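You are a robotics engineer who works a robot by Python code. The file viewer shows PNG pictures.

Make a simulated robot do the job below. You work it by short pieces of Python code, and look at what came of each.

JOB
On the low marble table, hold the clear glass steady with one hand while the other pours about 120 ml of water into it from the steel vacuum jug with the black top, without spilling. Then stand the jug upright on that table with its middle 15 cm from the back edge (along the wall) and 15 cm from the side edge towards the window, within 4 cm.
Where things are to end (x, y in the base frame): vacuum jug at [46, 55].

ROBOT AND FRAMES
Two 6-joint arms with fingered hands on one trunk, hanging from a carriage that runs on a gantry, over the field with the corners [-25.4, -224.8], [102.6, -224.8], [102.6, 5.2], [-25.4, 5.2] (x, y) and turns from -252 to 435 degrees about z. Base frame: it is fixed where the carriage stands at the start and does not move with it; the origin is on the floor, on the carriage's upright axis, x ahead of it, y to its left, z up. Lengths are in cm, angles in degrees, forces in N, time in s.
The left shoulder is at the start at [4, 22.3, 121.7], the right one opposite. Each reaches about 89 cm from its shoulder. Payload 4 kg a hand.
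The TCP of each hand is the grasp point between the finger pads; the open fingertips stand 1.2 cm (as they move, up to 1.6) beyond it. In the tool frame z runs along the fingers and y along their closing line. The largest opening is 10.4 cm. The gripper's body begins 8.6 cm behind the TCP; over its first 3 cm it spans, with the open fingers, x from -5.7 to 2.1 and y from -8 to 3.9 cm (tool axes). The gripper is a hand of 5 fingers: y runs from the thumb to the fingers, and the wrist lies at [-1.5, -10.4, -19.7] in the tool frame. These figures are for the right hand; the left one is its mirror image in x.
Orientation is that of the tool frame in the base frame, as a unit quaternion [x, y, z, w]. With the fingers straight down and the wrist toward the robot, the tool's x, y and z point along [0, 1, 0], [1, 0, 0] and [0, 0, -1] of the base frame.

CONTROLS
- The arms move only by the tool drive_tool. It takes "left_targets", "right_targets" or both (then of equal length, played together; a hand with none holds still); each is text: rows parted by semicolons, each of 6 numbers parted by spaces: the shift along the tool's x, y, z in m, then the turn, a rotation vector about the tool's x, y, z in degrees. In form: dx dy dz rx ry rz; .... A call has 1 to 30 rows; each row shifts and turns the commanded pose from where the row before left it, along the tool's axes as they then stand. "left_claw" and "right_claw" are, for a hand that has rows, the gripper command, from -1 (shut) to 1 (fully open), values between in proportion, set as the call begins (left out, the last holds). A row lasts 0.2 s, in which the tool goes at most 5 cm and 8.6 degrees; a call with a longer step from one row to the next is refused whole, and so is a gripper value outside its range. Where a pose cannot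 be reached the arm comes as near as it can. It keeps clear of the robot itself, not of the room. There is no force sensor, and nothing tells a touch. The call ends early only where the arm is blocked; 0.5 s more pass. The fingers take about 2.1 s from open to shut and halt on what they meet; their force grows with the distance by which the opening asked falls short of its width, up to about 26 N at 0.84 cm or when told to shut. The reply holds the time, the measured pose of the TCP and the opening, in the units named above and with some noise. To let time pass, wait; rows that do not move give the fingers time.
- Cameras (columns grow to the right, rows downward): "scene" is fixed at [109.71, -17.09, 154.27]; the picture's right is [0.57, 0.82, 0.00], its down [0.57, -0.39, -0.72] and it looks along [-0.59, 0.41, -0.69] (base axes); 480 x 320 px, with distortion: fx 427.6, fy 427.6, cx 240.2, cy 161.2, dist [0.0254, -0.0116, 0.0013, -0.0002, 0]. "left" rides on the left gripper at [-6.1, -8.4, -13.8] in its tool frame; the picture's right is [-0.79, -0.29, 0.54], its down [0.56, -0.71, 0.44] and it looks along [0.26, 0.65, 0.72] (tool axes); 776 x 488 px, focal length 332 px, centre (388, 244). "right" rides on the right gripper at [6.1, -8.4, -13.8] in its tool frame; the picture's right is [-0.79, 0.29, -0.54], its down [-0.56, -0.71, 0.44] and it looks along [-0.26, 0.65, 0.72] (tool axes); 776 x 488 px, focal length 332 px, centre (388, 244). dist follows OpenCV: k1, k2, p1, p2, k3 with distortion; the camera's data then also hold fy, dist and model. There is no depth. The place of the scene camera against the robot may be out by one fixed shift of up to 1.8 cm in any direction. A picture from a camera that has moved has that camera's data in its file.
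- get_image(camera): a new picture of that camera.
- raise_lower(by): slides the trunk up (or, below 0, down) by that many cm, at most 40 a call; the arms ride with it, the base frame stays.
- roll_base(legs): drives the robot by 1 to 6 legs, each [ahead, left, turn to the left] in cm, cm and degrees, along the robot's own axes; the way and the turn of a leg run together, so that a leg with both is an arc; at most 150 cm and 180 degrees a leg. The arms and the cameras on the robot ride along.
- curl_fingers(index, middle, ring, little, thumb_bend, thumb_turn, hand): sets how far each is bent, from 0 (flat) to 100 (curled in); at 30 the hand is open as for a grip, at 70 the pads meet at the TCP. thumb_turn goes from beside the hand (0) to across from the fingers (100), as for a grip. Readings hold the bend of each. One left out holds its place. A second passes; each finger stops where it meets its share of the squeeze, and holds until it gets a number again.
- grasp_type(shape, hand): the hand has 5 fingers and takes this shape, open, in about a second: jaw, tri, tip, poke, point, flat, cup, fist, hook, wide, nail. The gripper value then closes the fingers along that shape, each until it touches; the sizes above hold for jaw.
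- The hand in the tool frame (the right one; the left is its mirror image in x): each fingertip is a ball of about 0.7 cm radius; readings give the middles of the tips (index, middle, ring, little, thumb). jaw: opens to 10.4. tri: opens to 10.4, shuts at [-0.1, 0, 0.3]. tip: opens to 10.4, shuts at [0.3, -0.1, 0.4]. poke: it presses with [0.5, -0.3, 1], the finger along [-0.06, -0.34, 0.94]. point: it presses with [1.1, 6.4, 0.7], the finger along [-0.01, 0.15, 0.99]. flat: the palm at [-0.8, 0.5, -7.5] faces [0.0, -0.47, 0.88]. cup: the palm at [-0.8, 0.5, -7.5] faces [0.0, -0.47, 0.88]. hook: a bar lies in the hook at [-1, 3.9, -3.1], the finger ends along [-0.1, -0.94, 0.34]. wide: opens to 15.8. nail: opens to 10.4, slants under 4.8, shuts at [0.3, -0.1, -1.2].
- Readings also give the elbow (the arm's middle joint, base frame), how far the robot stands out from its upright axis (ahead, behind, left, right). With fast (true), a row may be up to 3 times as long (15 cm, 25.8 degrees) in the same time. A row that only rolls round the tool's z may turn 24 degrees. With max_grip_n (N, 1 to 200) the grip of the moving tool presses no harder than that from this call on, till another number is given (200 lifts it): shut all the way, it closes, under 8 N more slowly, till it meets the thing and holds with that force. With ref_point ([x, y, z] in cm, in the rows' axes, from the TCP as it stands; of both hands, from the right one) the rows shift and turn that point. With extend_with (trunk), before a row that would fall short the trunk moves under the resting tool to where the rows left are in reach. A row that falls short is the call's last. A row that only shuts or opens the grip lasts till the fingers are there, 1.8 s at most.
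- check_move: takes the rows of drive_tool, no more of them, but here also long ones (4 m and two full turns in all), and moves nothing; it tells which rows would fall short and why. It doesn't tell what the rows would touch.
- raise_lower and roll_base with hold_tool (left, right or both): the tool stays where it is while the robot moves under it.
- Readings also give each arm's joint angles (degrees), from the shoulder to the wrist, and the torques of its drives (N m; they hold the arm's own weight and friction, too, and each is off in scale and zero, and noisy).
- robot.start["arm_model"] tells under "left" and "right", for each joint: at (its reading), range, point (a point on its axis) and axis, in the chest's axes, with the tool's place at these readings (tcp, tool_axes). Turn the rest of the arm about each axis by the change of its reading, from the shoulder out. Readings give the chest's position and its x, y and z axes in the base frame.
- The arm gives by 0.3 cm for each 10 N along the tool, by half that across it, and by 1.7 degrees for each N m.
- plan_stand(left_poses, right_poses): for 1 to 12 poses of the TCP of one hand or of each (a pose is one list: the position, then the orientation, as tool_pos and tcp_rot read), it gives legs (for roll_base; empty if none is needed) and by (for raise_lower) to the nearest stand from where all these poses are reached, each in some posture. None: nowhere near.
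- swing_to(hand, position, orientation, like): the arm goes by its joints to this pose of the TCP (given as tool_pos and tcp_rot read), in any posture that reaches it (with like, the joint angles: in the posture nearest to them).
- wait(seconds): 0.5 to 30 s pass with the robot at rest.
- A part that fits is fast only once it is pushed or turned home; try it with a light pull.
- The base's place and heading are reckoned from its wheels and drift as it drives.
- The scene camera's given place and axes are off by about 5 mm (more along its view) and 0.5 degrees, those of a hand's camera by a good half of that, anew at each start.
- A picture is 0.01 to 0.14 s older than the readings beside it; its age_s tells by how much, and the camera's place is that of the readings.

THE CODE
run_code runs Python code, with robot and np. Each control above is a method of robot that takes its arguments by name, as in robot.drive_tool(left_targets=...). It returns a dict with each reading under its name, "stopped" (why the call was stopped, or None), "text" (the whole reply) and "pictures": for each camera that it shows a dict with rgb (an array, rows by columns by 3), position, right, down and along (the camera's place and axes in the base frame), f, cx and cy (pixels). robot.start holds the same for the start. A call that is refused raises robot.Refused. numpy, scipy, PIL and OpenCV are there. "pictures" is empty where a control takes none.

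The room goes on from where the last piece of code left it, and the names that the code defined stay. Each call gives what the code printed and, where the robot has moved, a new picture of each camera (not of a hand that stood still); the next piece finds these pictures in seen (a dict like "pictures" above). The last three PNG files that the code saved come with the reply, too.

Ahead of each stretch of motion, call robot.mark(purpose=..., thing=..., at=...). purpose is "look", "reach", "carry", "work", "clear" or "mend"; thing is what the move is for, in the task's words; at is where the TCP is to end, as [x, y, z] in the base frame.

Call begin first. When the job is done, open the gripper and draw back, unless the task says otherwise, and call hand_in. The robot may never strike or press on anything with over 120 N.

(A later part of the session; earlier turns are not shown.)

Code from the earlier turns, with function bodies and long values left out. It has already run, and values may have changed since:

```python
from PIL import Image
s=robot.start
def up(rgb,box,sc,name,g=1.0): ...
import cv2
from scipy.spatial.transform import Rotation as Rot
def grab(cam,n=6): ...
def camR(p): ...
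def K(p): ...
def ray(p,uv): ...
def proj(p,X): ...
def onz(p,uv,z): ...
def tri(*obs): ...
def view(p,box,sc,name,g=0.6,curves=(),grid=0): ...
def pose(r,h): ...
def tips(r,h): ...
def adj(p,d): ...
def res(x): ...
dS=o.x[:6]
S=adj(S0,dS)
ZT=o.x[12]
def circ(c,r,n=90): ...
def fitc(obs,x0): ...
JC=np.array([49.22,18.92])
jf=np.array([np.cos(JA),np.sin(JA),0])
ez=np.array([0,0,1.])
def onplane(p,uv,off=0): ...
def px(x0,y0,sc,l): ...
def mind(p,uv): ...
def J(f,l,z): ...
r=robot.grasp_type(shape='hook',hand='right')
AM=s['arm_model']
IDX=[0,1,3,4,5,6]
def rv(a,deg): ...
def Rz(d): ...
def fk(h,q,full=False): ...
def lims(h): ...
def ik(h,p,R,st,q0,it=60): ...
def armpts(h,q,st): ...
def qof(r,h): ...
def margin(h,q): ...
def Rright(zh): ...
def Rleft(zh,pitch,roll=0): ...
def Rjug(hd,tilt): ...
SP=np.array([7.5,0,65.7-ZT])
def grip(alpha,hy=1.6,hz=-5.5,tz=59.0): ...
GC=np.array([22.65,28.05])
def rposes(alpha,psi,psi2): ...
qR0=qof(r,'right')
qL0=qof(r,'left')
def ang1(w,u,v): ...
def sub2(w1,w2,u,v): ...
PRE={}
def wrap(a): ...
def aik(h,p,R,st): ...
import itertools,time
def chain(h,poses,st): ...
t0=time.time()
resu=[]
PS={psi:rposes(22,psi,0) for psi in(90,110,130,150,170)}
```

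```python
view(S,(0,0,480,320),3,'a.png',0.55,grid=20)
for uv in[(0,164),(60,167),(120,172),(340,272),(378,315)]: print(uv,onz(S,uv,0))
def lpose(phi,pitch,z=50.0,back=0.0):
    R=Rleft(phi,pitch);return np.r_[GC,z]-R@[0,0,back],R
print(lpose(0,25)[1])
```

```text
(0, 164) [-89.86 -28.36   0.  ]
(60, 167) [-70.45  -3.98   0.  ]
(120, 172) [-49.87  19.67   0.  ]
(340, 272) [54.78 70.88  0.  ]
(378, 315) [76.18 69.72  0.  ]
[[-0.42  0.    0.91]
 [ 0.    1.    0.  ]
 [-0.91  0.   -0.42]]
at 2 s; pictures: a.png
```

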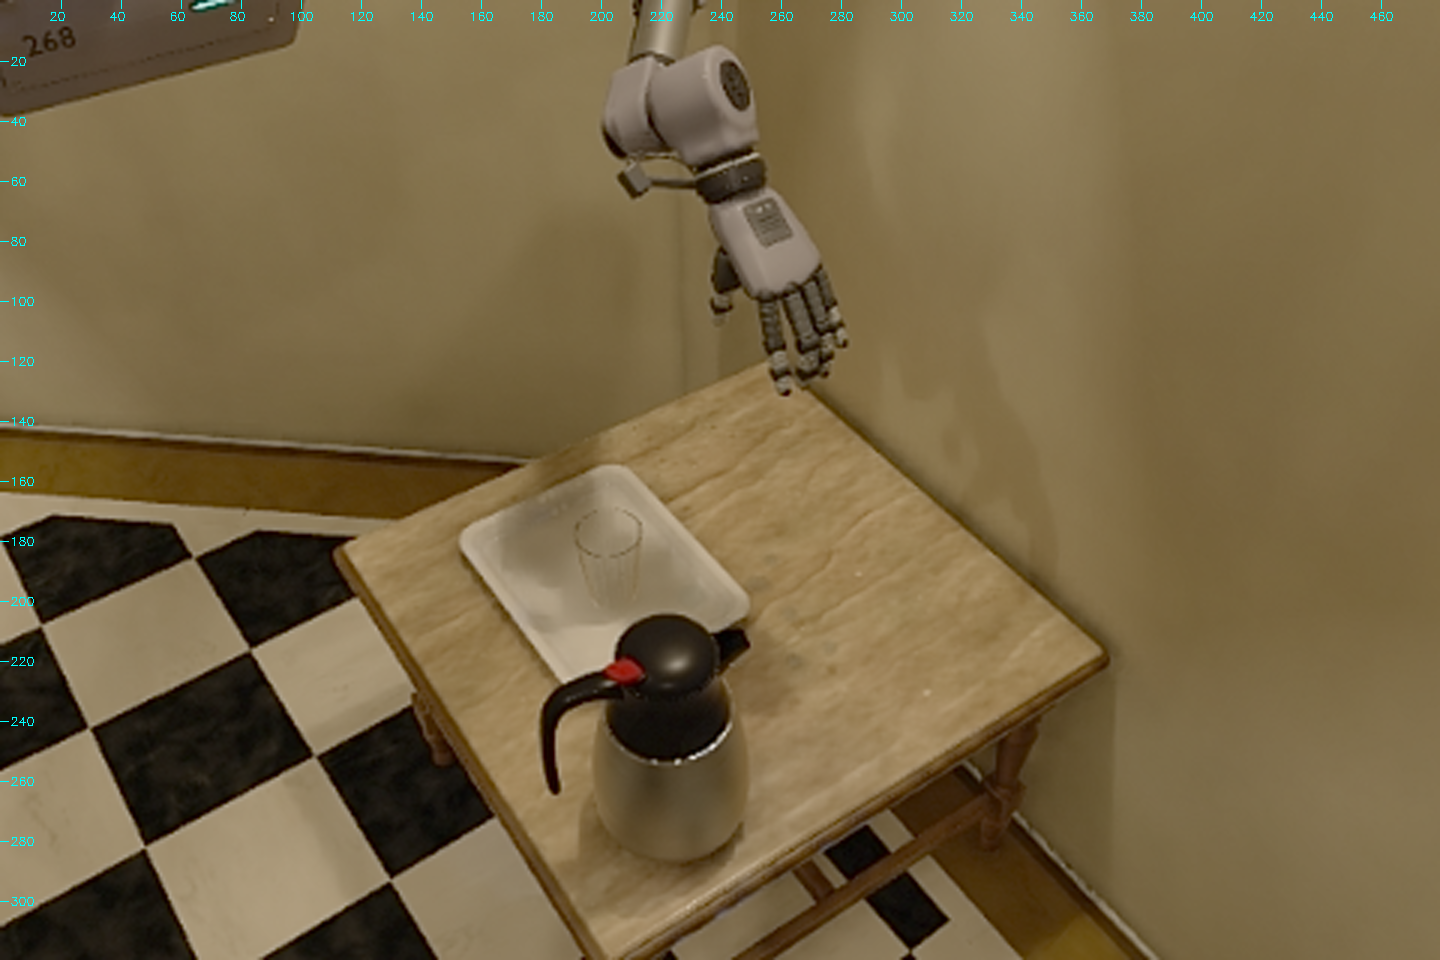

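```python
def wall(P): P=np.atleast_2d(P);return np.minimum(0.768*(P[:,0]+50)-0.64*(P[:,1]-19.7),70.5-P[:,1])
t0=time.time();resu=[]
PS={psi:rposes(22,psi,0) for psi in(130,145,160,175)}
for x,y,hd,z in itertools.product((-24,-18,-12,-6,0,6),(-30,-24,-18,-12,-6,0),(35,45,55,65,75,85),(90,96,102,108)):
    st=(x,y,hd,z);a=chain('right',PS[130][:3],st)
    if a is None or a[0]<8:continue
    bl=None
    for phi in(-20,-5,10,25,40):
        c=chain('left',[lpose(phi,25,54,9),lpose(phi,25)],st)
        if c is None:continue
        w=min(wall(armpts('left',q,st)).min() for q in c[1])
        if w<14:continue
        if bl is None or c[0]>bl[0]:bl=(c[0],phi,c[1][1],w)
    if bl is None:continue
    for psi in PS:
        b=chain('right',PS[psi][3:],st)
        if b is not None: resu.append((min(a[0],b[0],bl[0]),st,psi,a[1],b[1],bl))
resu.sort(key=lambda t:-t[0]);print(time.time()-t0,len(resu))
for t in resu[:25]: print(round(t[0],1),t[1],t[2],t[3][1].round(0),t[4][0].round(0),t[4][-1].round(0),'L',t[5][1],t[5][2].round(0),round(t[5][3]))
```

```text
6.473106622695923 61
7.2 (-18, -24, 55, 102) 160 [26. -7. 48. 68. 48. 22.] [ 45.   8.  30.  98. -52. -25.] [ 29. -16.  93.  -1. -65. -15.] L -20 [ 39. -15.  17. 108. -21. -55.] 30
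6.9 (-12, -30, 65, 96) 160 [17. -8. 72. 82. 53.  1.] [ 29.  12.  69.  80. -42.   7.] [ 32. -16. 100. -10. -73.  -7.] L -20 [ 40. -16.  29.  72. -29. -21.] 31
6.8 (-6, -18, 65, 108) 175 [ 1. -8. 70. 68. 56. 23.] [ 25.  13.  51. 101. -57. -24.] [  8. -13. 112.   9. -66. -24.] L -20 [ 20. -16.  38.  86. -30. -43.] 32
6.5 (-12, -18, 55, 102) 175 [  8. -10.  74.  71.  44.  12.] [ 49.   8.  24.  94. -66. -29.] [ 22. -16. 104.  12. -74. -29.] L -20 [ 12. -16.  63.  58. -27.  -8.] 31
6.5 (-6, -24, 65, 102) 175 [  6. -11.  76.  73.  54.  10.] [ 32.  10.  52.  93. -56. -14.] [ 20. -17. 107.   4. -72. -22.] L -20 [ 22. -15.  48.  68. -33. -20.] 32
6.2 (0, -24, 75, 102) 175 [ -4. -12.  86.  75.  62.   8.] [ 14.  17.  77.  94. -45.  -3.] [ 12. -16. 119.  -3. -73. -16.] L -20 [ 24. -17.  45.  66. -40. -23.] 32
6.1 (-18, -24, 55, 96) 160 [20. -8. 68. 81. 44.  3.] [ 38.   9.  53.  86. -51.  -4.] [ 33. -17.  98.  -3. -73. -14.] L -20 [ 26. -17.  54.  48. -27.   4.] 30
5.5 (-24, -30, 55, 90) 145 [37. -5. 52. 85. 44.  1.] [ 37.   8.  67.  65. -40.  21.] [ 46. -18.  85. -18. -73.   2.] L -20 [ 48. -16.  26.  61. -20.  -4.] 29
5.5 (0, -30, 75, 102) 175 [  7. -12.  75.  74.  64.   9.] [ 25.  13.  63.  92. -46.  -8.] [ 21. -15. 106.  -4. -69. -13.] L -5 [ 28. -18.  38.  75. -24. -27.] 37
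5.4 (0, -18, 75, 108) 175 [-9. -9. 80. 71. 64. 21.] [  5.  18.  75. 106. -44. -17.] [ -1. -14. 123.   2. -65. -18.] L -20 [ 20. -18.  37.  79. -37. -41.] 33
5.0 (-12, -30, 65, 90) 160 [ 16.  -9.  85.  90.  53. -14.] [ 29.  13.  78.  71. -45.  22.] [ 37. -17. 103. -11. -81.  -7.] L -20 [ 33. -18.  53.  45. -38.   7.] 31
5.0 (-12, -30, 65, 90) 175 [ 16.  -9.  85.  90.  53. -14.] [ 53.  12.  37.  88. -60.  -8.] [ 42.  -9.  95.   8. -80. -15.] L -20 [ 33. -18.  53.  45. -38.   7.] 31
5.0 (-12, -24, 65, 102) 160 [10. -5. 70. 78. 53. 12.] [ 19.  15.  70.  93. -41.  -4.] [ 19. -14. 109.  -7. -69.  -9.] L -20 [ 35. -18.  24.  88. -26. -41.] 32
4.7 (0, -24, 75, 108) 175 [  1. -10.  69.  71.  66.  21.] [ 17.  14.  63. 103. -46. -19.] [  8. -14. 112.  -1. -63. -16.] L -5 [ 25. -18.  27. 105. -23. -60.] 38
4.5 (6, -18, 85, 108) 175 [-16. -11.  85.  72.  73.  21.] [-11.  22.  90. 115. -30. -21.] [ -9. -17. 132.  -7. -63. -12.] L -20 [ 23. -19.  31.  75. -43. -43.] 32
4.0 (-18, -30, 55, 90) 160 [ 29. -11.  65.  85.  46.  -6.] [ 49.   5.  46.  79. -50.   1.] [ 46. -19.  86.  -6. -74. -10.] L -20 [ 33. -13.  54.  44. -32.  14.] 30
4.0 (-6, -18, 65, 102) 175 [-4. -9. 87. 75. 52.  9.] [ 21.  14.  68.  94. -56.  -8.] [ 13. -15. 119.   6. -76. -23.] L -20 [ 11. -19.  63.  57. -35. -13.] 31
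3.9 (-12, -12, 55, 108) 160 [ 4. -5. 66. 65. 47. 28.] [ 14.  12.  67.  99. -49. -17.] [  5. -19. 117.   1. -65. -24.] L -20 [ 10. -19.  51.  83. -22. -38.] 27
3.8 (-18, -24, 55, 90) 160 [ 19.  -9.  81.  92.  43. -14.] [ 38.  10.  65.  78. -53.  10.] [ 39. -18. 101.  -4. -82. -13.] L -20 [ 23. -19.  69.  32. -36.  21.] 30
3.8 (-6, -30, 75, 96) 160 [ 7. -6. 86. 86. 61. -3.] [ 11.  20.  90.  74. -31.  24.] [ 24. -14. 114. -16. -78.  -2.] L -20 [ 43. -19.  22.  73. -34. -27.] 31
3.8 (-6, -30, 75, 96) 175 [ 7. -6. 86. 86. 61. -3.] [ 30.  19.  63.  93. -50.  -1.] [ 28.  -5. 107.   4. -77.  -9.] L -20 [ 43. -19.  22.  73. -34. -27.] 31
3.7 (-24, -24, 55, 96) 145 [28. -2. 55. 81. 43. 10.] [ 28.  12.  70.  77. -38.  11.] [ 33. -15.  97. -14. -72.  -2.] L -20 [ 41. -19.  25.  77. -16. -24.] 25
3.7 (-12, -18, 55, 96) 175 [  5. -12.  88.  82.  41.  -5.] [ 40.   8.  51.  87. -66.  -8.] [ 27. -17. 109.  10. -83. -26.] L -20 [  9. -19.  79.  39. -35.  10.] 30
3.4 (-18, -18, 55, 102) 160 [14. -4. 65. 75. 44. 16.] [ 31.  13.  54.  95. -52. -13.] [ 21. -13. 106.   2. -70. -17.] L -20 [ 22. -20.  47.  66. -20. -18.] 26
3.0 (-6, -6, 55, 108) 175 [-10.  -8.  81.  62.  46.  27.] [ 15.  12.  66.  97. -64. -18.] [ -2. -19. 125.  15. -73. -37.] L -20 [ -6. -20.  70.  72. -26. -31.] 28
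at 2 s; pictures: none, as the robot has not moved
```

```python
R0=s['pictures']['right']
for uv in[(235,312),(330,430),(430,340),(355,245)]: print('chair',onz(R0,uv,45))
o,v=ray(S,(98,14));print('trunk corner',[ (o+v*(x-o[0])/v[0]).round(1) for x in(5,10)])
def rposes(alpha,psi):
    gp,gR=grip(alpha);out=[]
    def add(pj,Rj): out.append((pj+Rj@gp,Rj@gR))
    add(np.r_[JC,ZT]-jf*10,Rjug(73,0));add(np.r_[JC,ZT],Rjug(73,0));add(np.r_[JC,ZT+5],Rjug(73,0))
    for th,zz in[(15,68),(40,63),(60,58),(80,57)]:
        Rj=Rjug(psi,th);add(np.r_[GC,zz]-Rz(psi)@[1.5,0,0]-Rj@SP,Rj)
    return out
def sc(ch,h): 
    lo,hi=lims(h);m=np.minimum(ch-lo,hi-ch);m[:,2]=np.minimum((ch[:,2]-15)/2,hi[2]-ch[:,2]);return min(m.min(),np.abs(ch[:,4]).min()/2)
def ev(x,pr=False):
    st=tuple(x[:4]);ps=rposes(22,x[4])
    a=chain('right',ps[:3],st);b=chain('right',ps[3:],st);c=chain('left',[lpose(x[5],25,55,10),lpose(x[5],25)],st)
    if a is None or b is None or c is None or min(a[0],b[0],c[0])<0:return -50
    if pr:
        for h,ch in(('right',a[1]),('right',b[1]),('left',c[1])):
            for q in ch:print(h,q.round(0),armpts(h,q,st)[[2,4]].round(0).tolist())
    return min(sc(a[1],'right'),sc(b[1],'right'),sc(c[1],'left'))
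rng=np.random.default_rng(0);x=np.array([-12,-20,58,100,165,-25.]);f=ev(x)
for i in range(1500):
    y=x+rng.normal(size=6)*[2,2,3,2,4,4]*rng.choice([.3,1]);y[4]=min(y[4],175);y[5]=max(y[5],-40);y[0]=max(y[0],-20);g=ev(y)
    if g>f:x,f=y,g
print(x,f);ev(x,True)
```

```text
chair [ 78.91 -37.18  45.  ]
chair [ 66.06 -69.39  45.  ]
chair [100.38 -90.32  45.  ]
chair [114.79 -55.39  45.  ]
trunk corner [array([  5. ,  12.1, 106.2]), array([ 10. ,  10.7, 108.5])]
[-11.31 -22.76  58.06 102.05 167.8  -29.28] 11.352410446749658
right [-5. -9. 88. 74. 45. 10.] [[5.0, -28.0, 68.0], [21.0, -3.0, 55.0]]
right [ 13. -10.  67.  71.  49.  14.] [[10.0, -19.0, 70.0], [24.0, 6.0, 55.0]]
right [ 10. -12.  80.  79.  46.  -0.] [[9.0, -20.0, 69.0], [23.0, 7.0, 60.0]]
right [ 36.   8.  47.  92. -55. -16.] [[26.0, -15.0, 76.0], [44.0, 8.0, 63.0]]
right [ 30.   7.  70.  63. -55.  -7.] [[24.0, -16.0, 74.0], [45.0, 8.0, 72.0]]
right [ 27.   1.  84.  40. -59.  -7.] [[20.0, -16.0, 73.0], [41.0, 8.0, 77.0]]
right [ 24. -11.  98.  14. -67. -14.] [[13.0, -14.0, 72.0], [33.0, 8.0, 84.0]]
left [ 19.  -4.  71.  59. -50.   3.] [[-19.0, 3.0, 71.0], [-4.0, 31.0, 62.0]]
left [ 29. -11.  38.  77. -35. -27.] [[-12.0, 5.0, 74.0], [5.0, 23.0, 54.0]]
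at 2 s; pictures: none, as the robot has not moved
```

```python
def brv(a,deg):
    Kx=np.array([[0,-a[2],a[1]],[a[2],0,-a[0]],[-a[1],a[0],0]]);t=np.radians(deg)[:,None,None]
    return np.eye(3)+np.sin(t)*Kx+(1-np.cos(t))*(Kx@Kx)
def bfk(h,Q):
    P,A,at,Rt,_,_=PRE[h];N=len(Q);R=np.tile(np.eye(3),(N,1,1));t=np.zeros((N,3));pts=[];axs=[]
    for k in range(6):
        pts.append(R@P[k]+t);axs.append(R@A[k]);Ri=brv(A[k],Q[:,k]-at[k]);t=(R@(P[k]-Ri@P[k])[:,:,None])[:,:,0]+t;R=R@Ri
    return R@np.array(AM[h]['tcp'])+t,R@Rt,np.stack(pts,1),np.stack(axs,1)
def bik(h,p,R,ST,Q,it=25):
    Rb=brv(ez,ST[:,2]);RbT=Rb.transpose(0,2,1);pc=(RbT@(p-ST[:,[0,1,3]])[:,:,None])[:,:,0];Rc=RbT@R;Q=Q.copy();lo,hi=lims(h)
    for _ in range(it):
        a,B,pts,axs=bfk(h,Q);e=np.c_[pc-a,20*Rot.from_matrix(Rc@B.transpose(0,2,1)).as_rotvec()]
        Jt=np.concatenate([np.cross(axs,a[:,None]-pts),20*axs],2);Jm=Jt.transpose(0,2,1)
        dq=np.degrees((Jt@np.linalg.solve(Jm@Jt+0.5*np.eye(6),e[:,:,None]))[:,:,0]);dq*=np.minimum(1,20/np.abs(dq).max(1))[:,None]
        Q=np.clip(Q+dq,lo,hi)
    return Q,np.linalg.norm(e,axis=1),np.linalg.svd(Jm,compute_uv=False)[:,-1],(Rb[:,None]@pts[...,None])[...,0]+ST[:,None,[0,1,3]]
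def bsc(h,poses,ST,q0):
    Q=np.tile(np.array(q0,float),(len(ST),1));lo,hi=lims(h);scs=[];Qs=[]
    for p,R in poses:
        Q,e,sv,pts=bik(h,p,R,ST,Q);m=np.minimum(Q-lo,hi-Q).min(1);c=np.minimum(m,sv*4);c[e>0.1]=-10
        if h=='left': c=np.minimum(c,np.array([wall(x).min() for x in pts]))
        scs.append(c);Qs.append(Q)
    return np.min(scs,0),np.stack(Qs,1)
ST=np.array(list(itertools.product((-24,-16,-8,0,8),(-32,-24,-16,-8,0),(30,40,50,60,70,80),(90,96,102,108))),float)
t0=time.time()
sa,Qa=bsc('right',rposes(22,150)[:3],ST,[0,-5,80,70,45,10])
k=sa>5;ST=ST[k];sa=sa[k];Qa=Qa[k];print(k.sum())
PSI=(130,145,160,175);PHI=(-35,-20,-5,10,25)
B=[bsc('right',rposes(22,psi)[3:],ST,[30,8,60,80,-50,-10]) for psi in PSI]
C=[bsc('left',[lpose(phi,25,55,10),lpose(phi,25)],ST,[19,-4,71,59,-50,3]) for phi in PHI]
sb=np.array([b[0] for b in B]);scc=np.array([c[0] for c in C]);tot=np.minimum(sa,np.minimum(sb.max(0),scc.max(0)))
print(time.time()-t0)
for i in np.argsort(-tot)[:20]:
    b=sb[:,i].argmax();c=scc[:,i].argmax()
    print(ST[i],sa[i].round(0),sb[:,i].round(0),scc[:,i].round(0),Qa[i,1].round(0),B[b][1][i,0].round(0),B[b][1][i,-1].round(0),C[c][1][i,1].round(0))
```

```text
306
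3.8544421195983887
[  0. -16.  70. 108.] 16.0 [-10. -10.   2.  14.] [ 14.  10.   6. -10. -10.] [-10.  -6.  86.  75.  58.  16.] [  6.  23.  82. 104. -49.  -8.] [  0.  -9. 116.  15. -62. -14.] [ 21.  -9.  46.  72. -54. -30.]
[ -8. -16.  60. 102.] 20.0 [-10. -10.   7.  16.] [ 12.   6. -10. -10. -10.] [-3. -3. 92. 86. 46.  2.] [ 24.  19.  70.  96. -63.  -3.] [ 16.  -7. 110.  22. -73. -17.] [ 14. -11.  67.  60. -51. -10.]
[ -8. -16.  60. 108.] 19.0 [-10. -10.   9.  17.] [ 12.  11.   5. -10. -10.] [ 1. -4. 75. 73. 49. 19.] [ 29.  17.  51. 100. -65. -19.] [ 12.  -6. 103.  25. -64. -21.] [ 23.  -8.  42.  77. -45. -30.]
[ -8. -24.  60. 102.] 15.0 [-10. -10.   4.  11.] [ 13.  13.   7. -10. -10.] [ 9. -8. 77. 79. 48.  5.] [ 42.  12.  43.  92. -63. -14.] [ 26. -12.  93.  18. -66. -18.] [ 19. -10.  61.  60. -36.  -5.]
[  0. -24.  70. 108.] 13.0 [-10. -10.   2.  11.] [-10.   5.  11.   5. -10.] [ 3. -9. 72. 72. 60. 17.] [ 21.  16.  65.  98. -52. -11.] [ 12. -12. 101.  11. -58. -14.] [ 16. -12.  52.  75. -26. -23.]
[  0. -16.  70. 102.] 15.0 [-10. -10. -10.  12.] [ 11.   6.   0. -10. -10.] [-14.  -7. 102.  82.  55.   3.] [  4.  26.  95.  97. -46.   6.] [  5. -11. 123.  12. -72. -12.] [ 13. -12.  69.  60. -60. -13.]
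[ -8.  -8.  50. 108.] 16.0 [-10. -10.   3.  11.] [ 15.  10.   2. -10. -10.] [-4. -7. 80. 65. 39. 22.] [ 26.  12.  58.  95. -71. -16.] [  8. -12. 109.  27. -72. -30.] [  2.  -8.  73.  69. -41. -17.]
[-16. -24.  60.  96.] 21.0 [-10.   7.  16. -10.] [ 11.   5. -10. -10. -10.] [13.  3. 83. 99. 46. -9.] [ 28.  20.  74.  86. -50.  11.] [ 29.  -7.  98.   8. -70.  -3.] [ 38. -12.  42.  62. -45. -10.]
[ -8. -24.  60.  96.] 15.0 [-10. -10.   2.  10.] [ 16.  10.   3. -10. -10.] [  6.  -8.  91.  90.  46. -11.] [ 37.  12.  62.  86. -63.   2.] [ 30. -13.  97.  15. -75. -15.] [ 24.  -7.  65.  60. -55.  -2.]
[-16.  -8.  50. 108.] 15.0 [-10.   9.  18. -10.] [ 10.   5. -10. -10. -10.] [ 5.  1. 70. 71. 38. 24.] [ 20.  20.  64. 103. -59. -14.] [  8.  -5. 108.  22. -62. -17.] [ 13. -13.  56.  70. -35. -22.]
[-16. -32.  60.  90.] 21.0 [-10.   5.  12. -10.] [-10.  10.   3. -10. -10.] [ 25.  -2.  76.  99.  48. -16.] [ 42.  12.  64.  76. -51.  15.] [ 44. -11.  81.   3. -68.  -1.] [ 38. -13.  51.  46. -37.  12.]
[  0. -24.  70. 102.] 11.0 [-10. -10. -10.  10.] [ 13.  12.   7. -10. -10.] [ -2. -10.  90.  79.  56.   3.] [ 18.  17.  80.  90. -51.   4.] [ 16. -13. 107.   8. -68. -12.] [ 31.  -7.  43.  71. -57. -22.]
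[ -8. -24.  60.  90.] 16.0 [-10. -10.   0.  10.] [ 14.   8. -10. -10. -10.] [  6.  -7. 103. 100.  47. -25.] [ 37.  13.  73.  81. -64.  14.] [ 36. -13. 100.  14. -82. -12.] [ 22.  -9.  78.  52. -61.   9.]
[-16. -16.  50. 102.] 16.0 [-10.   0.   9. -10.] [ 14.   8.   0. -10. -10.] [11. -3. 75. 81. 37.  7.] [ 28.  14.  66.  90. -57.  -2.] [ 21. -14. 100.  12. -67. -15.] [ 18.  -9.  62.  62. -41.  -7.]
[-16. -16.  50. 108.] 13.0 [-10.   3.  11. -10.] [  3.   9.   3. -10. -10.] [19. -5. 51. 62. 43. 30.] [ 34.  13.  45.  98. -58. -20.] [ 18. -12.  93.  15. -58. -18.] [ 18. -10.  51.  79. -22. -23.]
[ -8.  -8.  50. 102.] 16.0 [-10. -10. -10.   9.] [ 12.   4. -10. -10. -10.] [-8. -6. 97. 82. 35.  3.] [ 22.  14.  75.  92. -70.  -2.] [ 12. -14. 115.  24. -81. -26.] [ -3. -11.  88.  56. -46.  -3.]
[  0. -32.  70. 102.] 9.0 [-10. -10.   1.   9.] [-10. -10.  13.   6. -10.] [ 12. -11.  72.  76.  60.   6.] [ 34.  11.  57.  89. -52.  -5.] [ 27. -14.  89.   7. -60. -10.] [ 25. -10.  51.  63. -28.  -7.]
[ -8. -16.  60.  96.] 21.0 [-10. -10.   4.  15.] [  9.   2. -10. -10. -10.] [ -6.  -2. 105.  98.  46. -13.] [ 23.  20.  82.  92. -62.   9.] [ 21.  -8. 115.  20. -82. -13.] [ 11. -14.  82.  50. -57.   2.]
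[  0.   0.  60. 108.] 19.0 [-10. -10.   1.  10.] [  9.   4. -10. -10. -10.] [-26.  -4.  98.  68.  48.  25.] [ -8.  29.  95. 111. -53. -11.] [-17.  -8. 134.  26. -67. -24.] [-12. -14.  85.  64. -51. -22.]
[  0.  -8.  70. 108.] 20.0 [-10. -10.   5.  15.] [  9.   5.   0. -10. -10.] [-21.  -3.  95.  76.  57.  19.] [ -7.  32.  92. 117. -44. -13.] [-12.  -3. 129.  19. -61. -12.] [  5. -14.  67.  63. -56. -24.]
at 2 s; pictures: none, as the robot has not moved
```

```python
def stand(r):
    c=np.array(r['chest position']);ax=np.array(r['chest axes'][0]);return (c[0],c[1],np.degrees(np.arctan2(ax[1],ax[0])),c[2])
def wfk(h,q,st):
    p,R=fk(h,q);return Rz(st[2])@p+[st[0],st[1],st[3]],Rz(st[2])@R
def rows(p0,R0,poses):
    out=[]
    for p,R in poses:
        d=R0.T@(p-p0)/100;w=np.degrees(Rot.from_matrix(R0.T@R).as_rotvec());out.append(np.r_[d,w]);p0,R0=p,R
    return np.array(out)
def txt(rw): return '; '.join(' '.join(f'{v:.5f}' for v in x) for x in rw)
def ease(n): 
    t=np.arange(1,n+1)/n;return 0.5*t+0.5*(t*t*(3-2*t)) if n>2 else t
def smooth(n):
    t=np.arange(1,n+1)/n;return t*t*(3-2*t)
def lerp(a,b,t):
    return a[0]+(b[0]-a[0])*t, a[1]@Rot.from_rotvec(t*Rot.from_matrix(a[1].T@b[1]).as_rotvec()).as_matrix()
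def jpath(h,r,q1,n,f=ease):
    st=stand(r);q0=qof(r,h);pm,Rm=pose(r,h);pf,Rf=wfk(h,q0,st);out=[]
    for t in f(n):
        p,R=wfk(h,q0+(q1-q0)*t,st);out.append((p+(pm-pf),R@Rf.T@Rm))
    return out
def svmin(h,q):
    a,B,pts,axs=fk(h,q,True);return np.linalg.svd(np.r_[np.cross(axs,a-pts).T,20*axs.T],compute_uv=False)[-1]
def mx(rw): return np.linalg.norm(rw[:,:3],axis=1).max()*100,np.linalg.norm(rw[:,3:],axis=1).max()
STN=(-6,-19,62,103.7)
pre=rposes(22,170)[0]
qRr,e=ik('right',pre[0]+[0,0,2],pre[1],STN,[0,-5,80,70,45,10]);print(qRr,e)
lp=lpose(-28,25,59,18);qLr,e=ik('left',*lp,STN,[10,-4,80,59,-50,3]);print(lp[0],qLr,e,wfk('left',qLr,(0,0,0,121.7))[0])
for h,q1 in(('left',qLr),('right',qRr)):
    ps=jpath(h,r,q1,22);rw=rows(*pose(r,h),ps);print(h,mx(rw))
    for t,(p,R) in list(zip(ease(22),ps))[::2]:
        q=qof(r,h)+(q1-qof(r,h))*t;A_=armpts(h,q,stand(r));print(p.round(0),q.round(0),round(svmin(h,q),1),A_[2].round(0),wall(A_).min().round(0))
    print(robot.check_move(**{h+'_targets':txt(rw)})['text'])
```

```text
[-17.81  -4.07 105.38  83.83  46.97   3.37] 0.0008546163918395027
[ 8.25 35.71 66.61] [  9.62  10.11 100.04  63.76 -61.54  21.04] 0.003300073194015379 [54.99 13.11 84.61]
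left (np.float64(2.783580841639168), np.float64(4.3155722136817625))
[35. 39. 82.] [-41.  65. 132.  15. -49.  56.] 1.1 [ -3.  53. 109.] 14.0
[36. 40. 81.] [-37.  61. 130.  18. -50.  53.] 2.0 [ -4.  52. 107.] 15.0
[37. 40. 80.] [-33.  56. 127.  23. -51.  50.] 3.3 [ -4.  51. 104.] 16.0
[38. 39. 79.] [-28.  50. 124.  28. -52.  47.] 4.8 [ -3.  49. 101.] 17.0
[40. 38. 78.] [-22.  44. 120.  33. -54.  43.] 6.4 [-2. 46. 98.] 19.0
[43. 35. 77.] [-16.  38. 117.  39. -55.  39.] 7.6 [-1. 44. 95.] 23.0
[45. 32. 77.] [-10.  32. 113.  44. -57.  35.] 7.9 [ 2. 40. 92.] 26.0
[48. 27. 78.] [ -5.  26. 109.  50. -58.  31.] 8.0 [ 4. 37. 91.] 31.0
[51. 22. 79.] [  0.  20. 106.  55. -59.  27.] 7.9 [ 7. 34. 89.] 33.0
[53. 18. 82.] [  5.  15. 103.  59. -60.  24.] 7.9 [10. 31. 89.] 36.0
[54. 15. 84.] [  8.  12. 101.  62. -61.  22.] 7.9 [12. 29. 89.] 38.0
every row is in reach
left fingertips at the last pose, as now bent (base frame): [[60.8, 12.4, 85.5], [60.9, 13.2, 83.6], [60.9, 14.4, 81.8], [60.5, 17.1, 80.4], [49.1, 13.0, 84.6]]
right (np.float64(3.9141362466820135), np.float64(9.158900779222705))
[ 60. -41. 111.] [  52.   26.   97.   30. -108.    3.] 7.8 [ 30. -37. 105.] 64.0
[ 63. -37. 108.] [ 47.  24.  97.  33. -98.   3.] 8.7 [ 29. -36. 102.] 64.0
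[ 66. -32. 105.] [ 41.  21.  98.  38. -84.   3.] 9.6 [ 27. -35.  99.] 64.0
[ 67. -27. 102.] [ 34.  18.  99.  44. -68.   3.] 9.1 [ 25. -33.  96.] 64.0
[ 68. -23. 100.] [ 26.  15. 100.  50. -51.   3.] 7.4 [ 21. -31.  93.] 64.0
[ 67. -21.  99.] [ 18.  11. 101.  56. -33.   3.] 5.2 [ 17. -29.  91.] 64.0
[ 65. -21.  97.] [ 10.   8. 102.  62. -15.   3.] 2.7 [ 13. -27.  89.] 64.0
[ 62. -24.  93.] [  2.   5. 103.  68.   3.   3.] 0.3 [  8. -25.  88.] 64.0
[ 57. -28.  89.] [ -5.   2. 104.  74.  18.   3.] 1.9 [  4. -23.  87.] 64.0
[ 52. -31.  84.] [-11.  -1. 105.  79.  32.   3.] 3.7 [  0. -22.  87.] 64.0
[ 46. -34.  81.] [-16.  -3. 105.  82.  43.   3.] 5.0 [ -3. -20.  88.] 62.0
every row is in reach
right fingertips at the last pose, as now bent (base frame): [[42.0, -37.6, 79.9], [42.5, -38.2, 78.0], [42.3, -37.6, 76.1], [41.1, -36.5, 74.1], [39.1, -38.6, 83.8]]
at 2 s; pictures: scene
```

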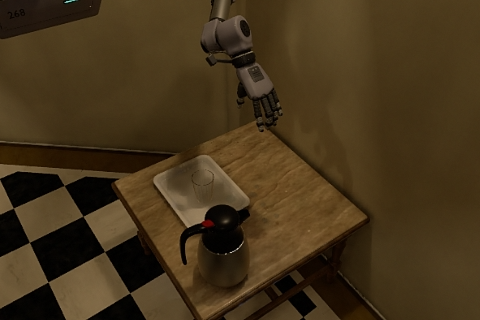

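```python
def brief(r):
    print('t',r['t'],'stopped',r['stopped'],'stand',np.round(stand(r),2))
    for h in('left','right'):
        print(h,r[h+'_tool_pos'],r[h+'_tcp_rot'],'w',r[h+'_gripper_width'],'q',r[h+'_joint angles'],'tq',r[h+'_joint torques'])
n=24
pl=[(p+[0,0,5.5*np.sin(np.pi*t)],R) for t,(p,R) in zip(ease(n),jpath('left',r,qLr,n))]
pr_=jpath('right',r,qRr,n)
rl=rows(*pose(r,'left'),pl);rr=rows(*pose(r,'right'),pr_);print(mx(rl),mx(rr))
c=robot.check_move(left_targets=txt(rl),right_targets=txt(rr));print(c['text'])
assert 'every row is in reach' in c['text']
robot.mark(purpose='reach',thing='steel vacuum jug and clear glass',at=[44.5,3.5,61])
r=robot.drive_tool(left_targets=txt(rl),right_targets=txt(rr));brief(r)
```

```text
(np.float64(2.4607852091608353), np.float64(3.9572637015642123)) (np.float64(3.607938191484582), np.float64(8.391898250515988))
left hand would fall short: row 2, 3 (row 2: the arm can't take that pose from this posture; short by 0.6 cm and 2.0 degrees; another posture of the arm reaches the last pose; with extend_with the robot looks for a place from which the rows are in reach)
left fingertips at the last pose, as now bent (base frame): [[60.8, 12.4, 85.5], [60.9, 13.2, 83.6], [60.9, 14.4, 81.8], [60.5, 17.0, 80.4], [49.1, 12.9, 84.6]]
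right fingertips at the last pose, as now bent (base frame): [[42.0, -37.6, 79.9], [42.5, -38.2, 78.0], [42.3, -37.7, 76.1], [41.1, -36.5, 74.1], [39.2, -38.6, 83.8]]
Traceback (most recent call last):
  File "code16", line 11, in <module>
    assert 'every row is in reach' in c['text']
           ^^^^^^^^^^^^^^^^^^^^^^^^^^^^^^^^^^^^
AssertionError
at 2 s; pictures: scene
```

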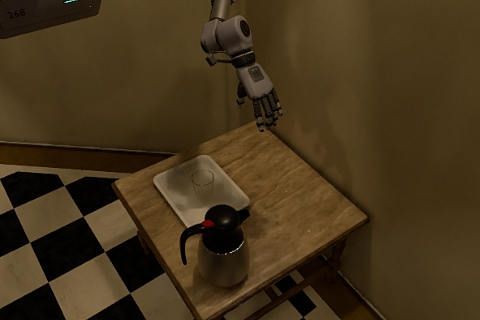

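```python
pl=[(p+[0,0,5.0*np.sin(np.pi*np.clip((t-0.15)/0.85,0,1))**2],R) for t,(p,R) in zip(ease(n),jpath('left',r,qLr,n))]
rl=rows(*pose(r,'left'),pl);print(np.array([p for p,_ in pl]).T.round(0))
c=robot.check_move(left_targets=txt(rl),right_targets=txt(rr));print(c['text'])
assert 'short' not in c['text']
robot.mark(purpose='reach',thing='steel vacuum jug and clear glass',at=[44.5,3.5,61])
r=robot.drive_tool(left_targets=txt(rl),right_targets=txt(rr));brief(r)
```

```text
[[35. 36. 36. 36. 37. 37. 38. 39. 40. 40. 41. 43. 44. 45. 46. 47. 49. 50. 51. 52. 53. 54. 54. 55.]
 [39. 39. 39. 40. 40. 40. 40. 39. 39. 38. 37. 35. 34. 32. 30. 28. 26. 24. 22. 20. 18. 16. 14. 13.]
 [82. 82. 81. 81. 80. 80. 80. 80. 81. 81. 81. 82. 82. 82. 82. 82. 81. 81. 81. 82. 82. 83. 84. 85.]]
every row is in reach
left fingertips at the last pose, as now bent (base frame): [[60.8, 12.4, 85.5], [60.9, 13.2, 83.6], [60.9, 14.4, 81.8], [60.5, 17.1, 80.4], [49.1, 13.0, 84.6]]
right fingertips at the last pose, as now bent (base frame): [[42.0, -37.6, 79.9], [42.5, -38.2, 78.0], [42.3, -37.7, 76.1], [41.1, -36.5, 74.1], [39.2, -38.6, 83.8]]
t 6.9 stopped None stand [  0.01   0.02   0.01 121.73]
left [55.08, 13.01, 84.71] [0.598, 0.594, -0.382, 0.378] w 10.38 q [10.0, 10.1, 0.0, 99.7, 64.0, -61.9, 20.8] tq [8.58, 1.9, 2.12, 7.55, 0.09, 1.06, 0.25]
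right [44.17, -34.65, 79.02] [0.701, -0.068, 0.707, 0.067] w 4.0 q [-17.8, -4.0, 0.0, 105.0, 83.3, 47.0, 4.3] tq [2.76, -0.21, -0.62, 6.81, -0.87, -0.13, -0.14]
at 7 s; pictures: scene, right, left
```

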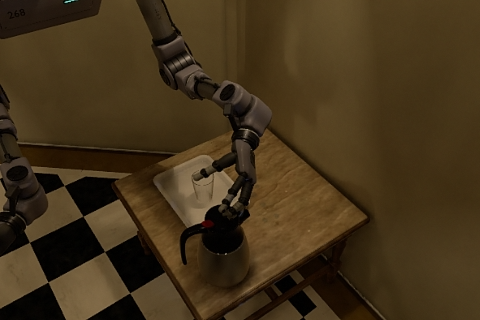

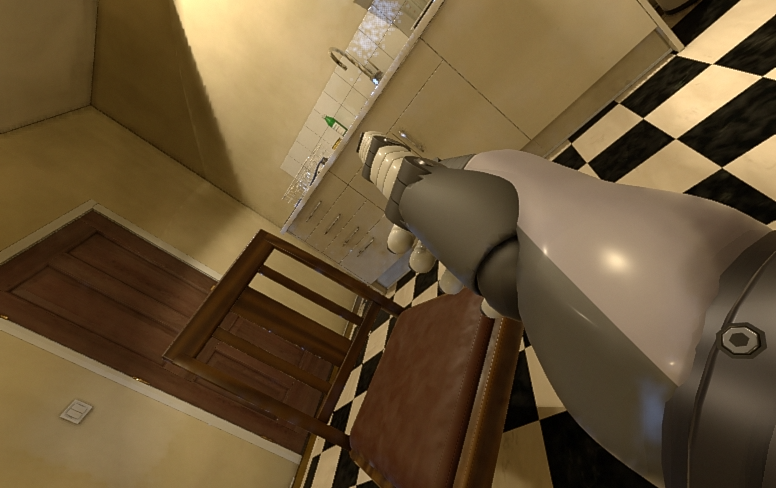

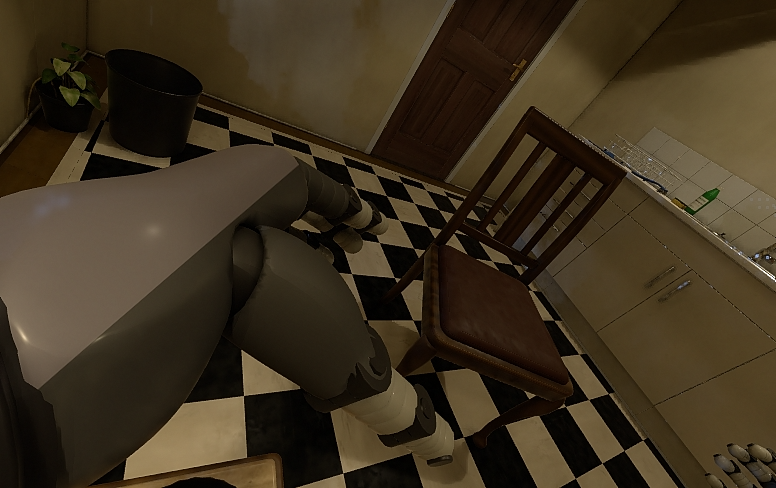

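```python
def arc(st0,x,y,hd):
    th=hd-st0[2];k=np.sinc(np.radians(th)/2/np.pi);v=Rz(-st0[2]-th/2)@[x-st0[0],y-st0[1],0]/k;return [float(v[0]),float(v[1]),float(th)]
leg=arc(stand(r),-6,-19,62);print(leg)
r=robot.roll_base(legs=[leg]);brief(r);print(r['robot x, y, heading'])
```

```text
[-15.703135382566156, -13.874148805450583, 61.99427042206779]
t 9.9 stopped None stand [ -5.99 -18.94  61.07 121.78]
left [9.19, 35.62, 84.6] [0.212, 0.816, -0.136, 0.52] w 10.38 q [9.9, 10.1, 0.0, 99.8, 64.0, -61.8, 20.9] tq [9.26, 1.79, 2.09, 7.3, 0.11, 0.94, 0.21]
right [45.56, 3.16, 79.01] [0.641, 0.299, 0.64, -0.301] w 4.0 q [-17.8, -3.9, 0.0, 105.4, 84.3, 47.0, 3.3] tq [2.56, 0.24, -0.28, 7.25, -0.66, -0.22, -0.23]
[-6.15, -19.07, 61.2]
at 10 s; pictures: scene, right, left
```

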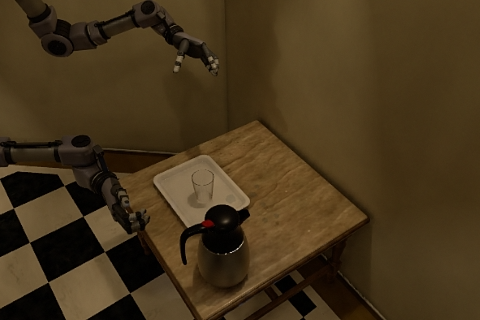

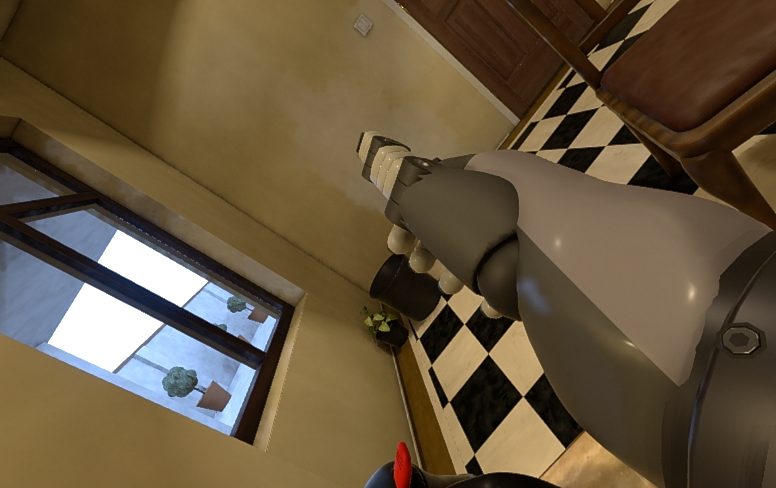

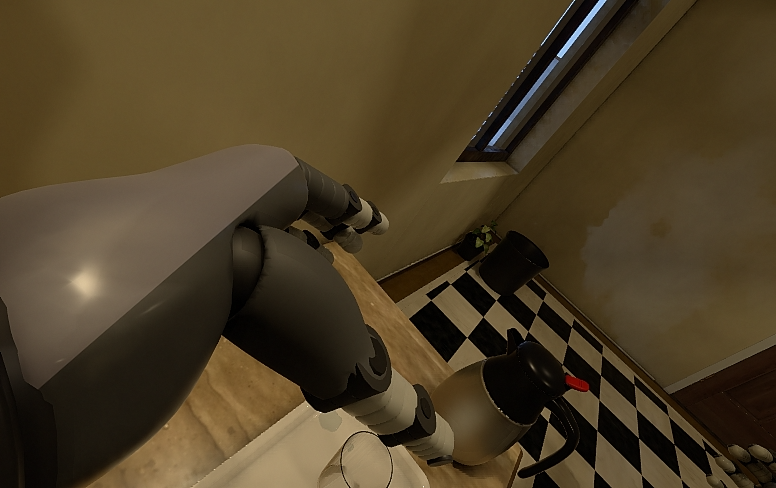

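```python
S1=adj(grab('scene',6),dS);L1=grab('left',4);R1=grab('right',4);r1=r
print(tips(r,'right'))
r=robot.raise_lower(by=-18);brief(r)
S2=adj(grab('scene',6),dS);L2=grab('left',4);R2=grab('right',4);r2=r
def jugcurves(off=np.zeros(3)):
    t=np.linspace(0,1,30)
    return [(circ([*JC,65.9],4.63)+off,(0,255,0)),(circ([*JC,58.6],5.9)+off,(0,255,0)),(J(-11.3+0*t,0*t,50+11*t)+off,(0,255,255)),(circ([*GC,53.44],3.61)+off,(0,255,0))]
view(S2,(90,170,270,310),6,'a.png',0.5,[(tips(r,'right'),(255,0,0))]+jugcurves(),grid=10)
view(L2,(300,150,776,488),3,'b.png',0.6,[(tips(r,'right'),(255,0,0))]+jugcurves(),grid=20)
view(R2,(0,0,776,488),2,'c.png',0.6,[(tips(r,'right'),(255,0,0))]+jugcurves(),grid=40)
```

```text
[[47.06 -0.14 79.85]
 [47.79  0.01 77.97]
 [46.91  0.   76.2 ]
 [45.2  -0.53 74.17]
 [46.65 -3.23 83.8 ]]
t 12.7 stopped None stand [ -5.92 -18.81  61.03 103.73]
left [9.27, 35.65, 66.69] [0.213, 0.816, -0.136, 0.519] w 10.38 q [10.0, 10.1, 0.0, 99.8, 63.9, -61.9, 21.0] tq [8.89, 2.01, 2.14, 6.88, 0.22, 1.06, 0.19]
right [45.73, 3.15, 61.04] [0.641, 0.299, 0.64, -0.301] w 4.0 q [-17.8, -3.8, 0.0, 105.5, 84.4, 47.0, 3.2] tq [3.17, 0.14, 0.4, 7.26, -0.86, -0.01, -0.15]
at 13 s; pictures: scene, right, left, a.png, b.png, c.png
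```

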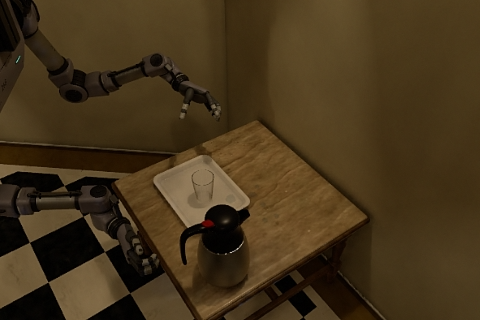

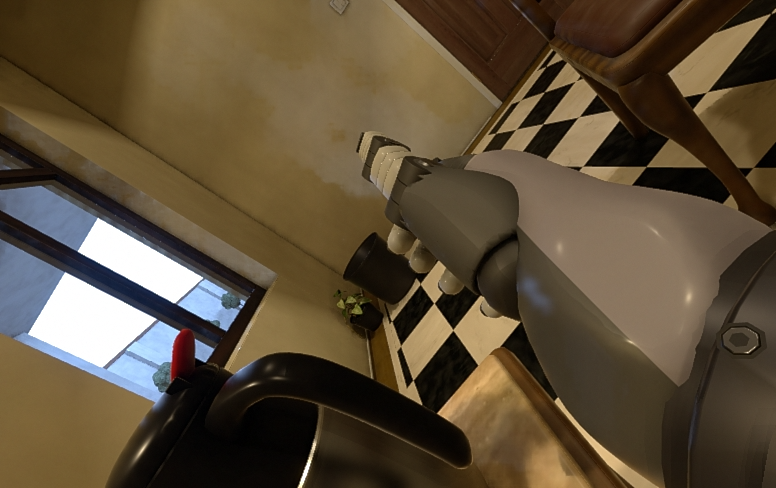

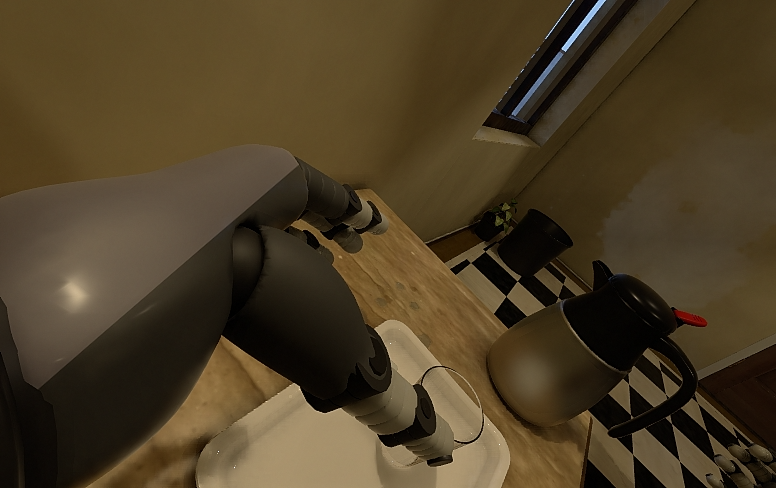

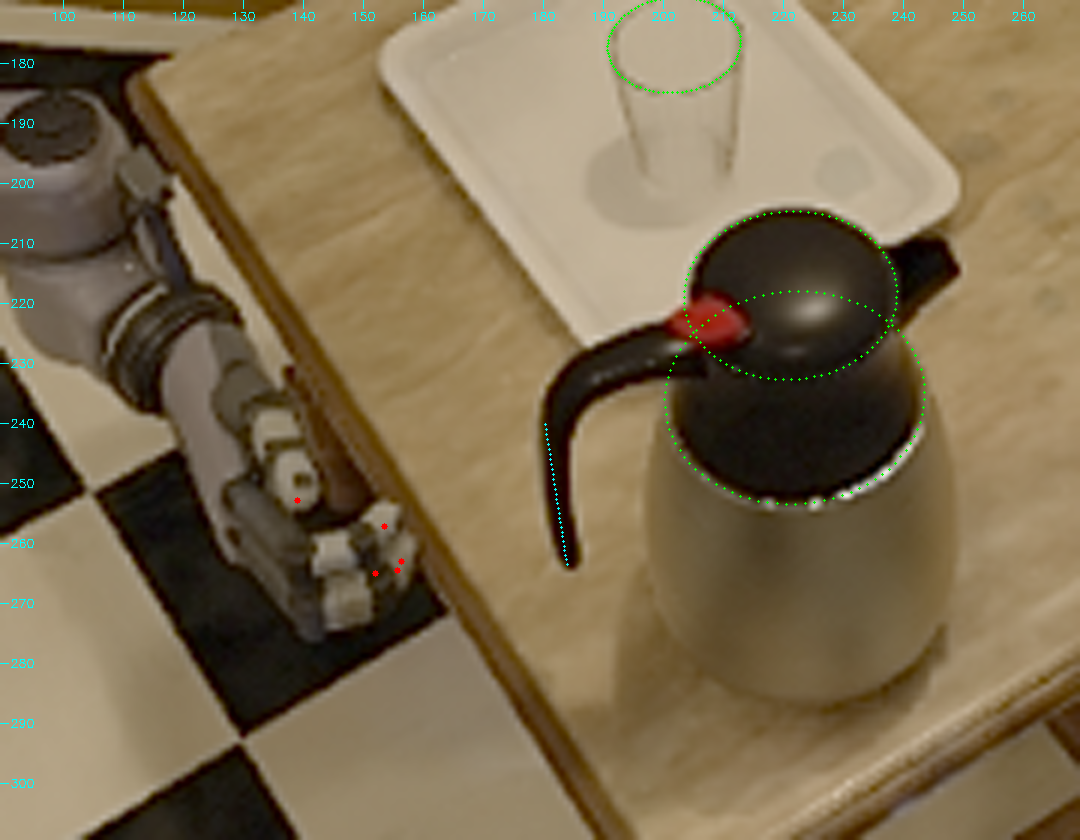

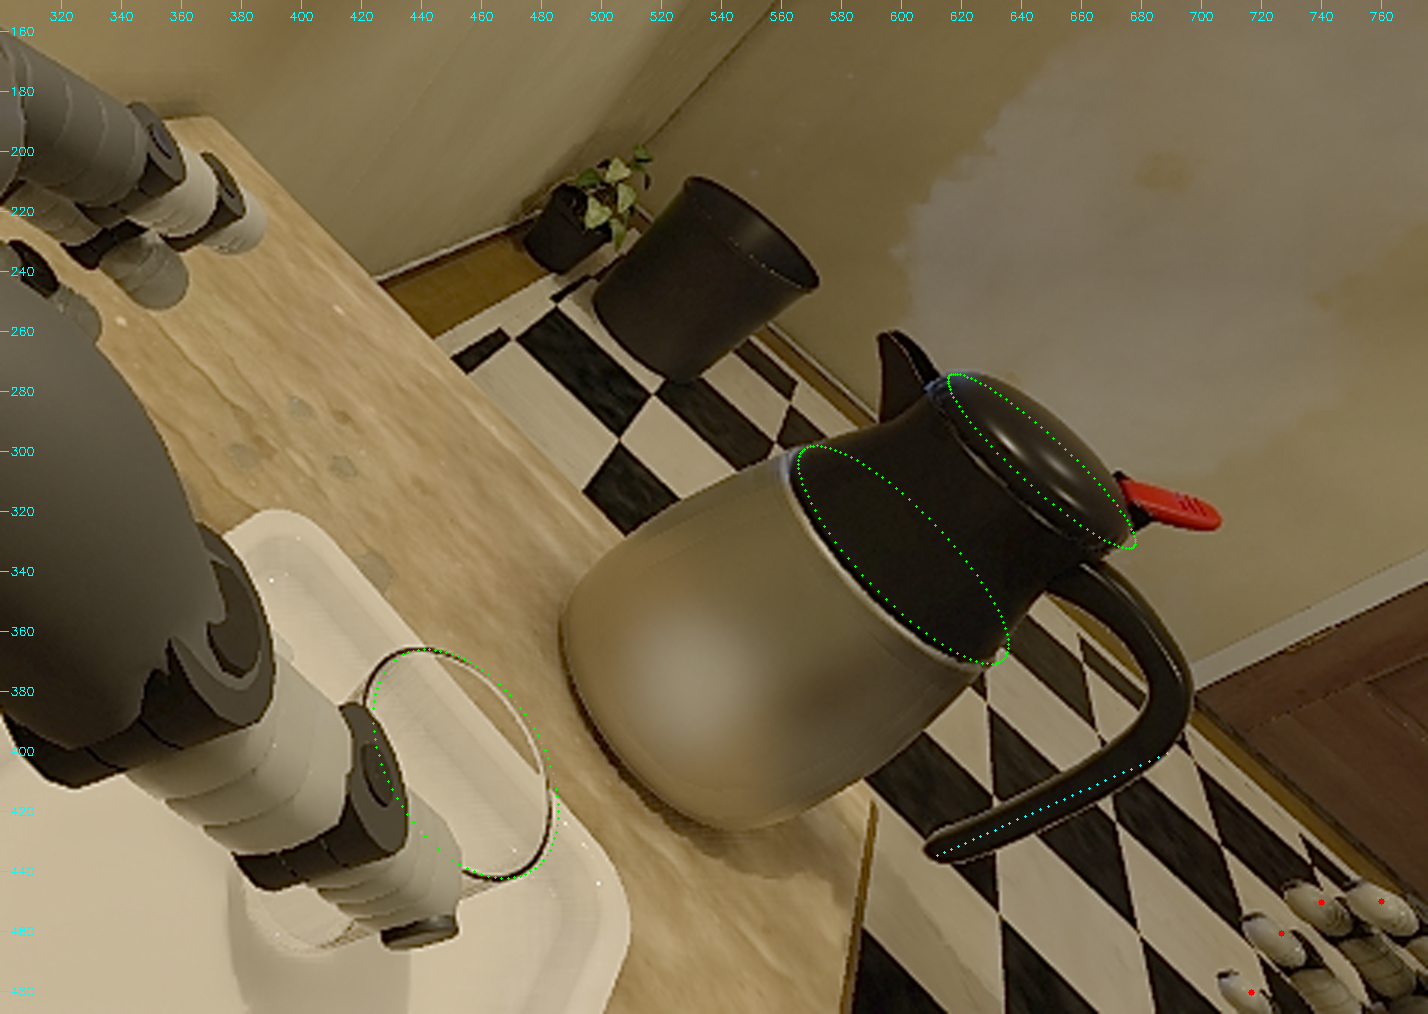

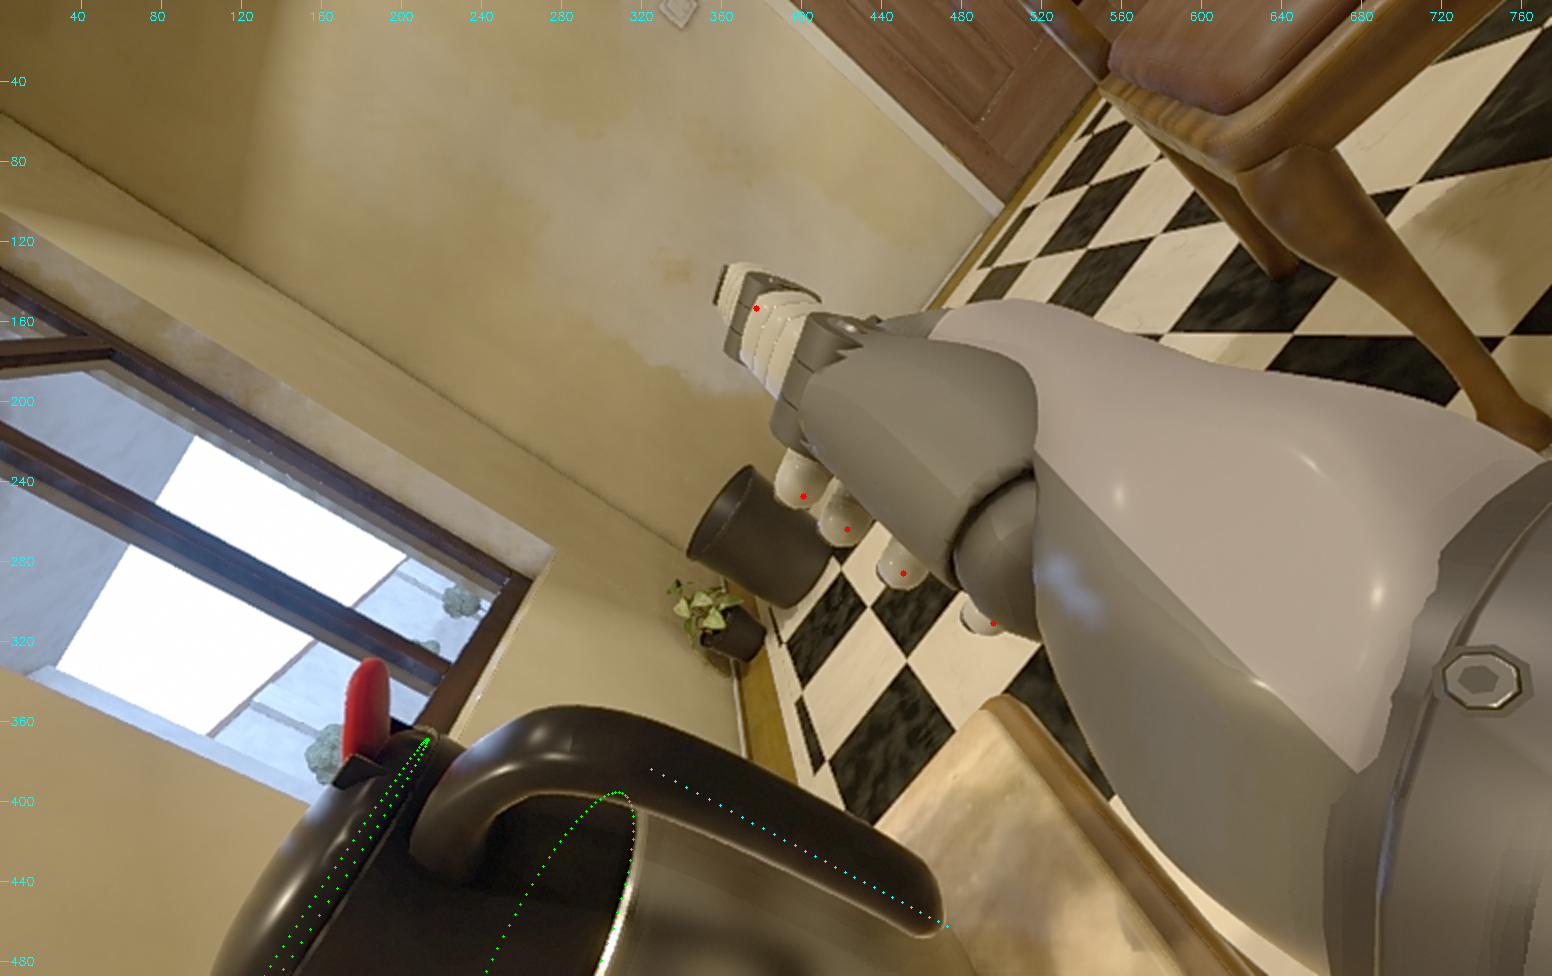

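```python
def topview(p,pose_,xs,name,yr=(-12,10),zr=(-18,6),sc=40,g=0.5,marks=()):
    P,R=pose_;ys=np.arange(yr[0],yr[1],1/sc);zs=np.arange(zr[1],zr[0],-1/sc);Y,Z=np.meshgrid(ys,zs)
    X=P+np.stack([np.full(Y.size,xs),Y.ravel(),Z.ravel()],1)@R.T
    uv=proj(p,X).astype(np.float32).reshape(*Y.shape,2)
    im=cv2.remap(np.clip(255*(p['rgb']/255.)**g,0,255).astype(np.uint8),uv[...,0],uv[...,1],cv2.INTER_CUBIC)
    for y in range(yr[0],yr[1],2):
        for z in range(zr[0],zr[1],2):
            cv2.circle(im,(int((y-yr[0])*sc),int((zr[1]-z)*sc)),2,(0,255,255),-1)
        cv2.putText(im,str(y),(int((y-yr[0])*sc),12),0,0.45,(0,255,255),1)
    for z in range(zr[0],zr[1],2): cv2.putText(im,str(z),(2,int((zr[1]-z)*sc)),0,0.45,(0,255,255),1)
    for y,z in marks: cv2.circle(im,(int((y-yr[0])*sc),int((zr[1]-z)*sc)),5,(255,0,0),-1)
    Image.fromarray(im).save(name)
S2=adj(grab('scene',12),dS)
topview(S2,pose(r2,'right'),1.4,'a.png',marks=[(3.4,-1.68),(0.5,-7.5),(2.15,-7.0),(3.9,-3.1)])
view(S1,(90,180,165,245),14,'b.png',0.5,[(tips(r1,'right'),(255,0,0))],grid=10)
view(L2,(540,240,730,450),5,'c.png',0.45,grid=20)
```

```text
at 13 s; pictures: a.png, b.png, c.png
```

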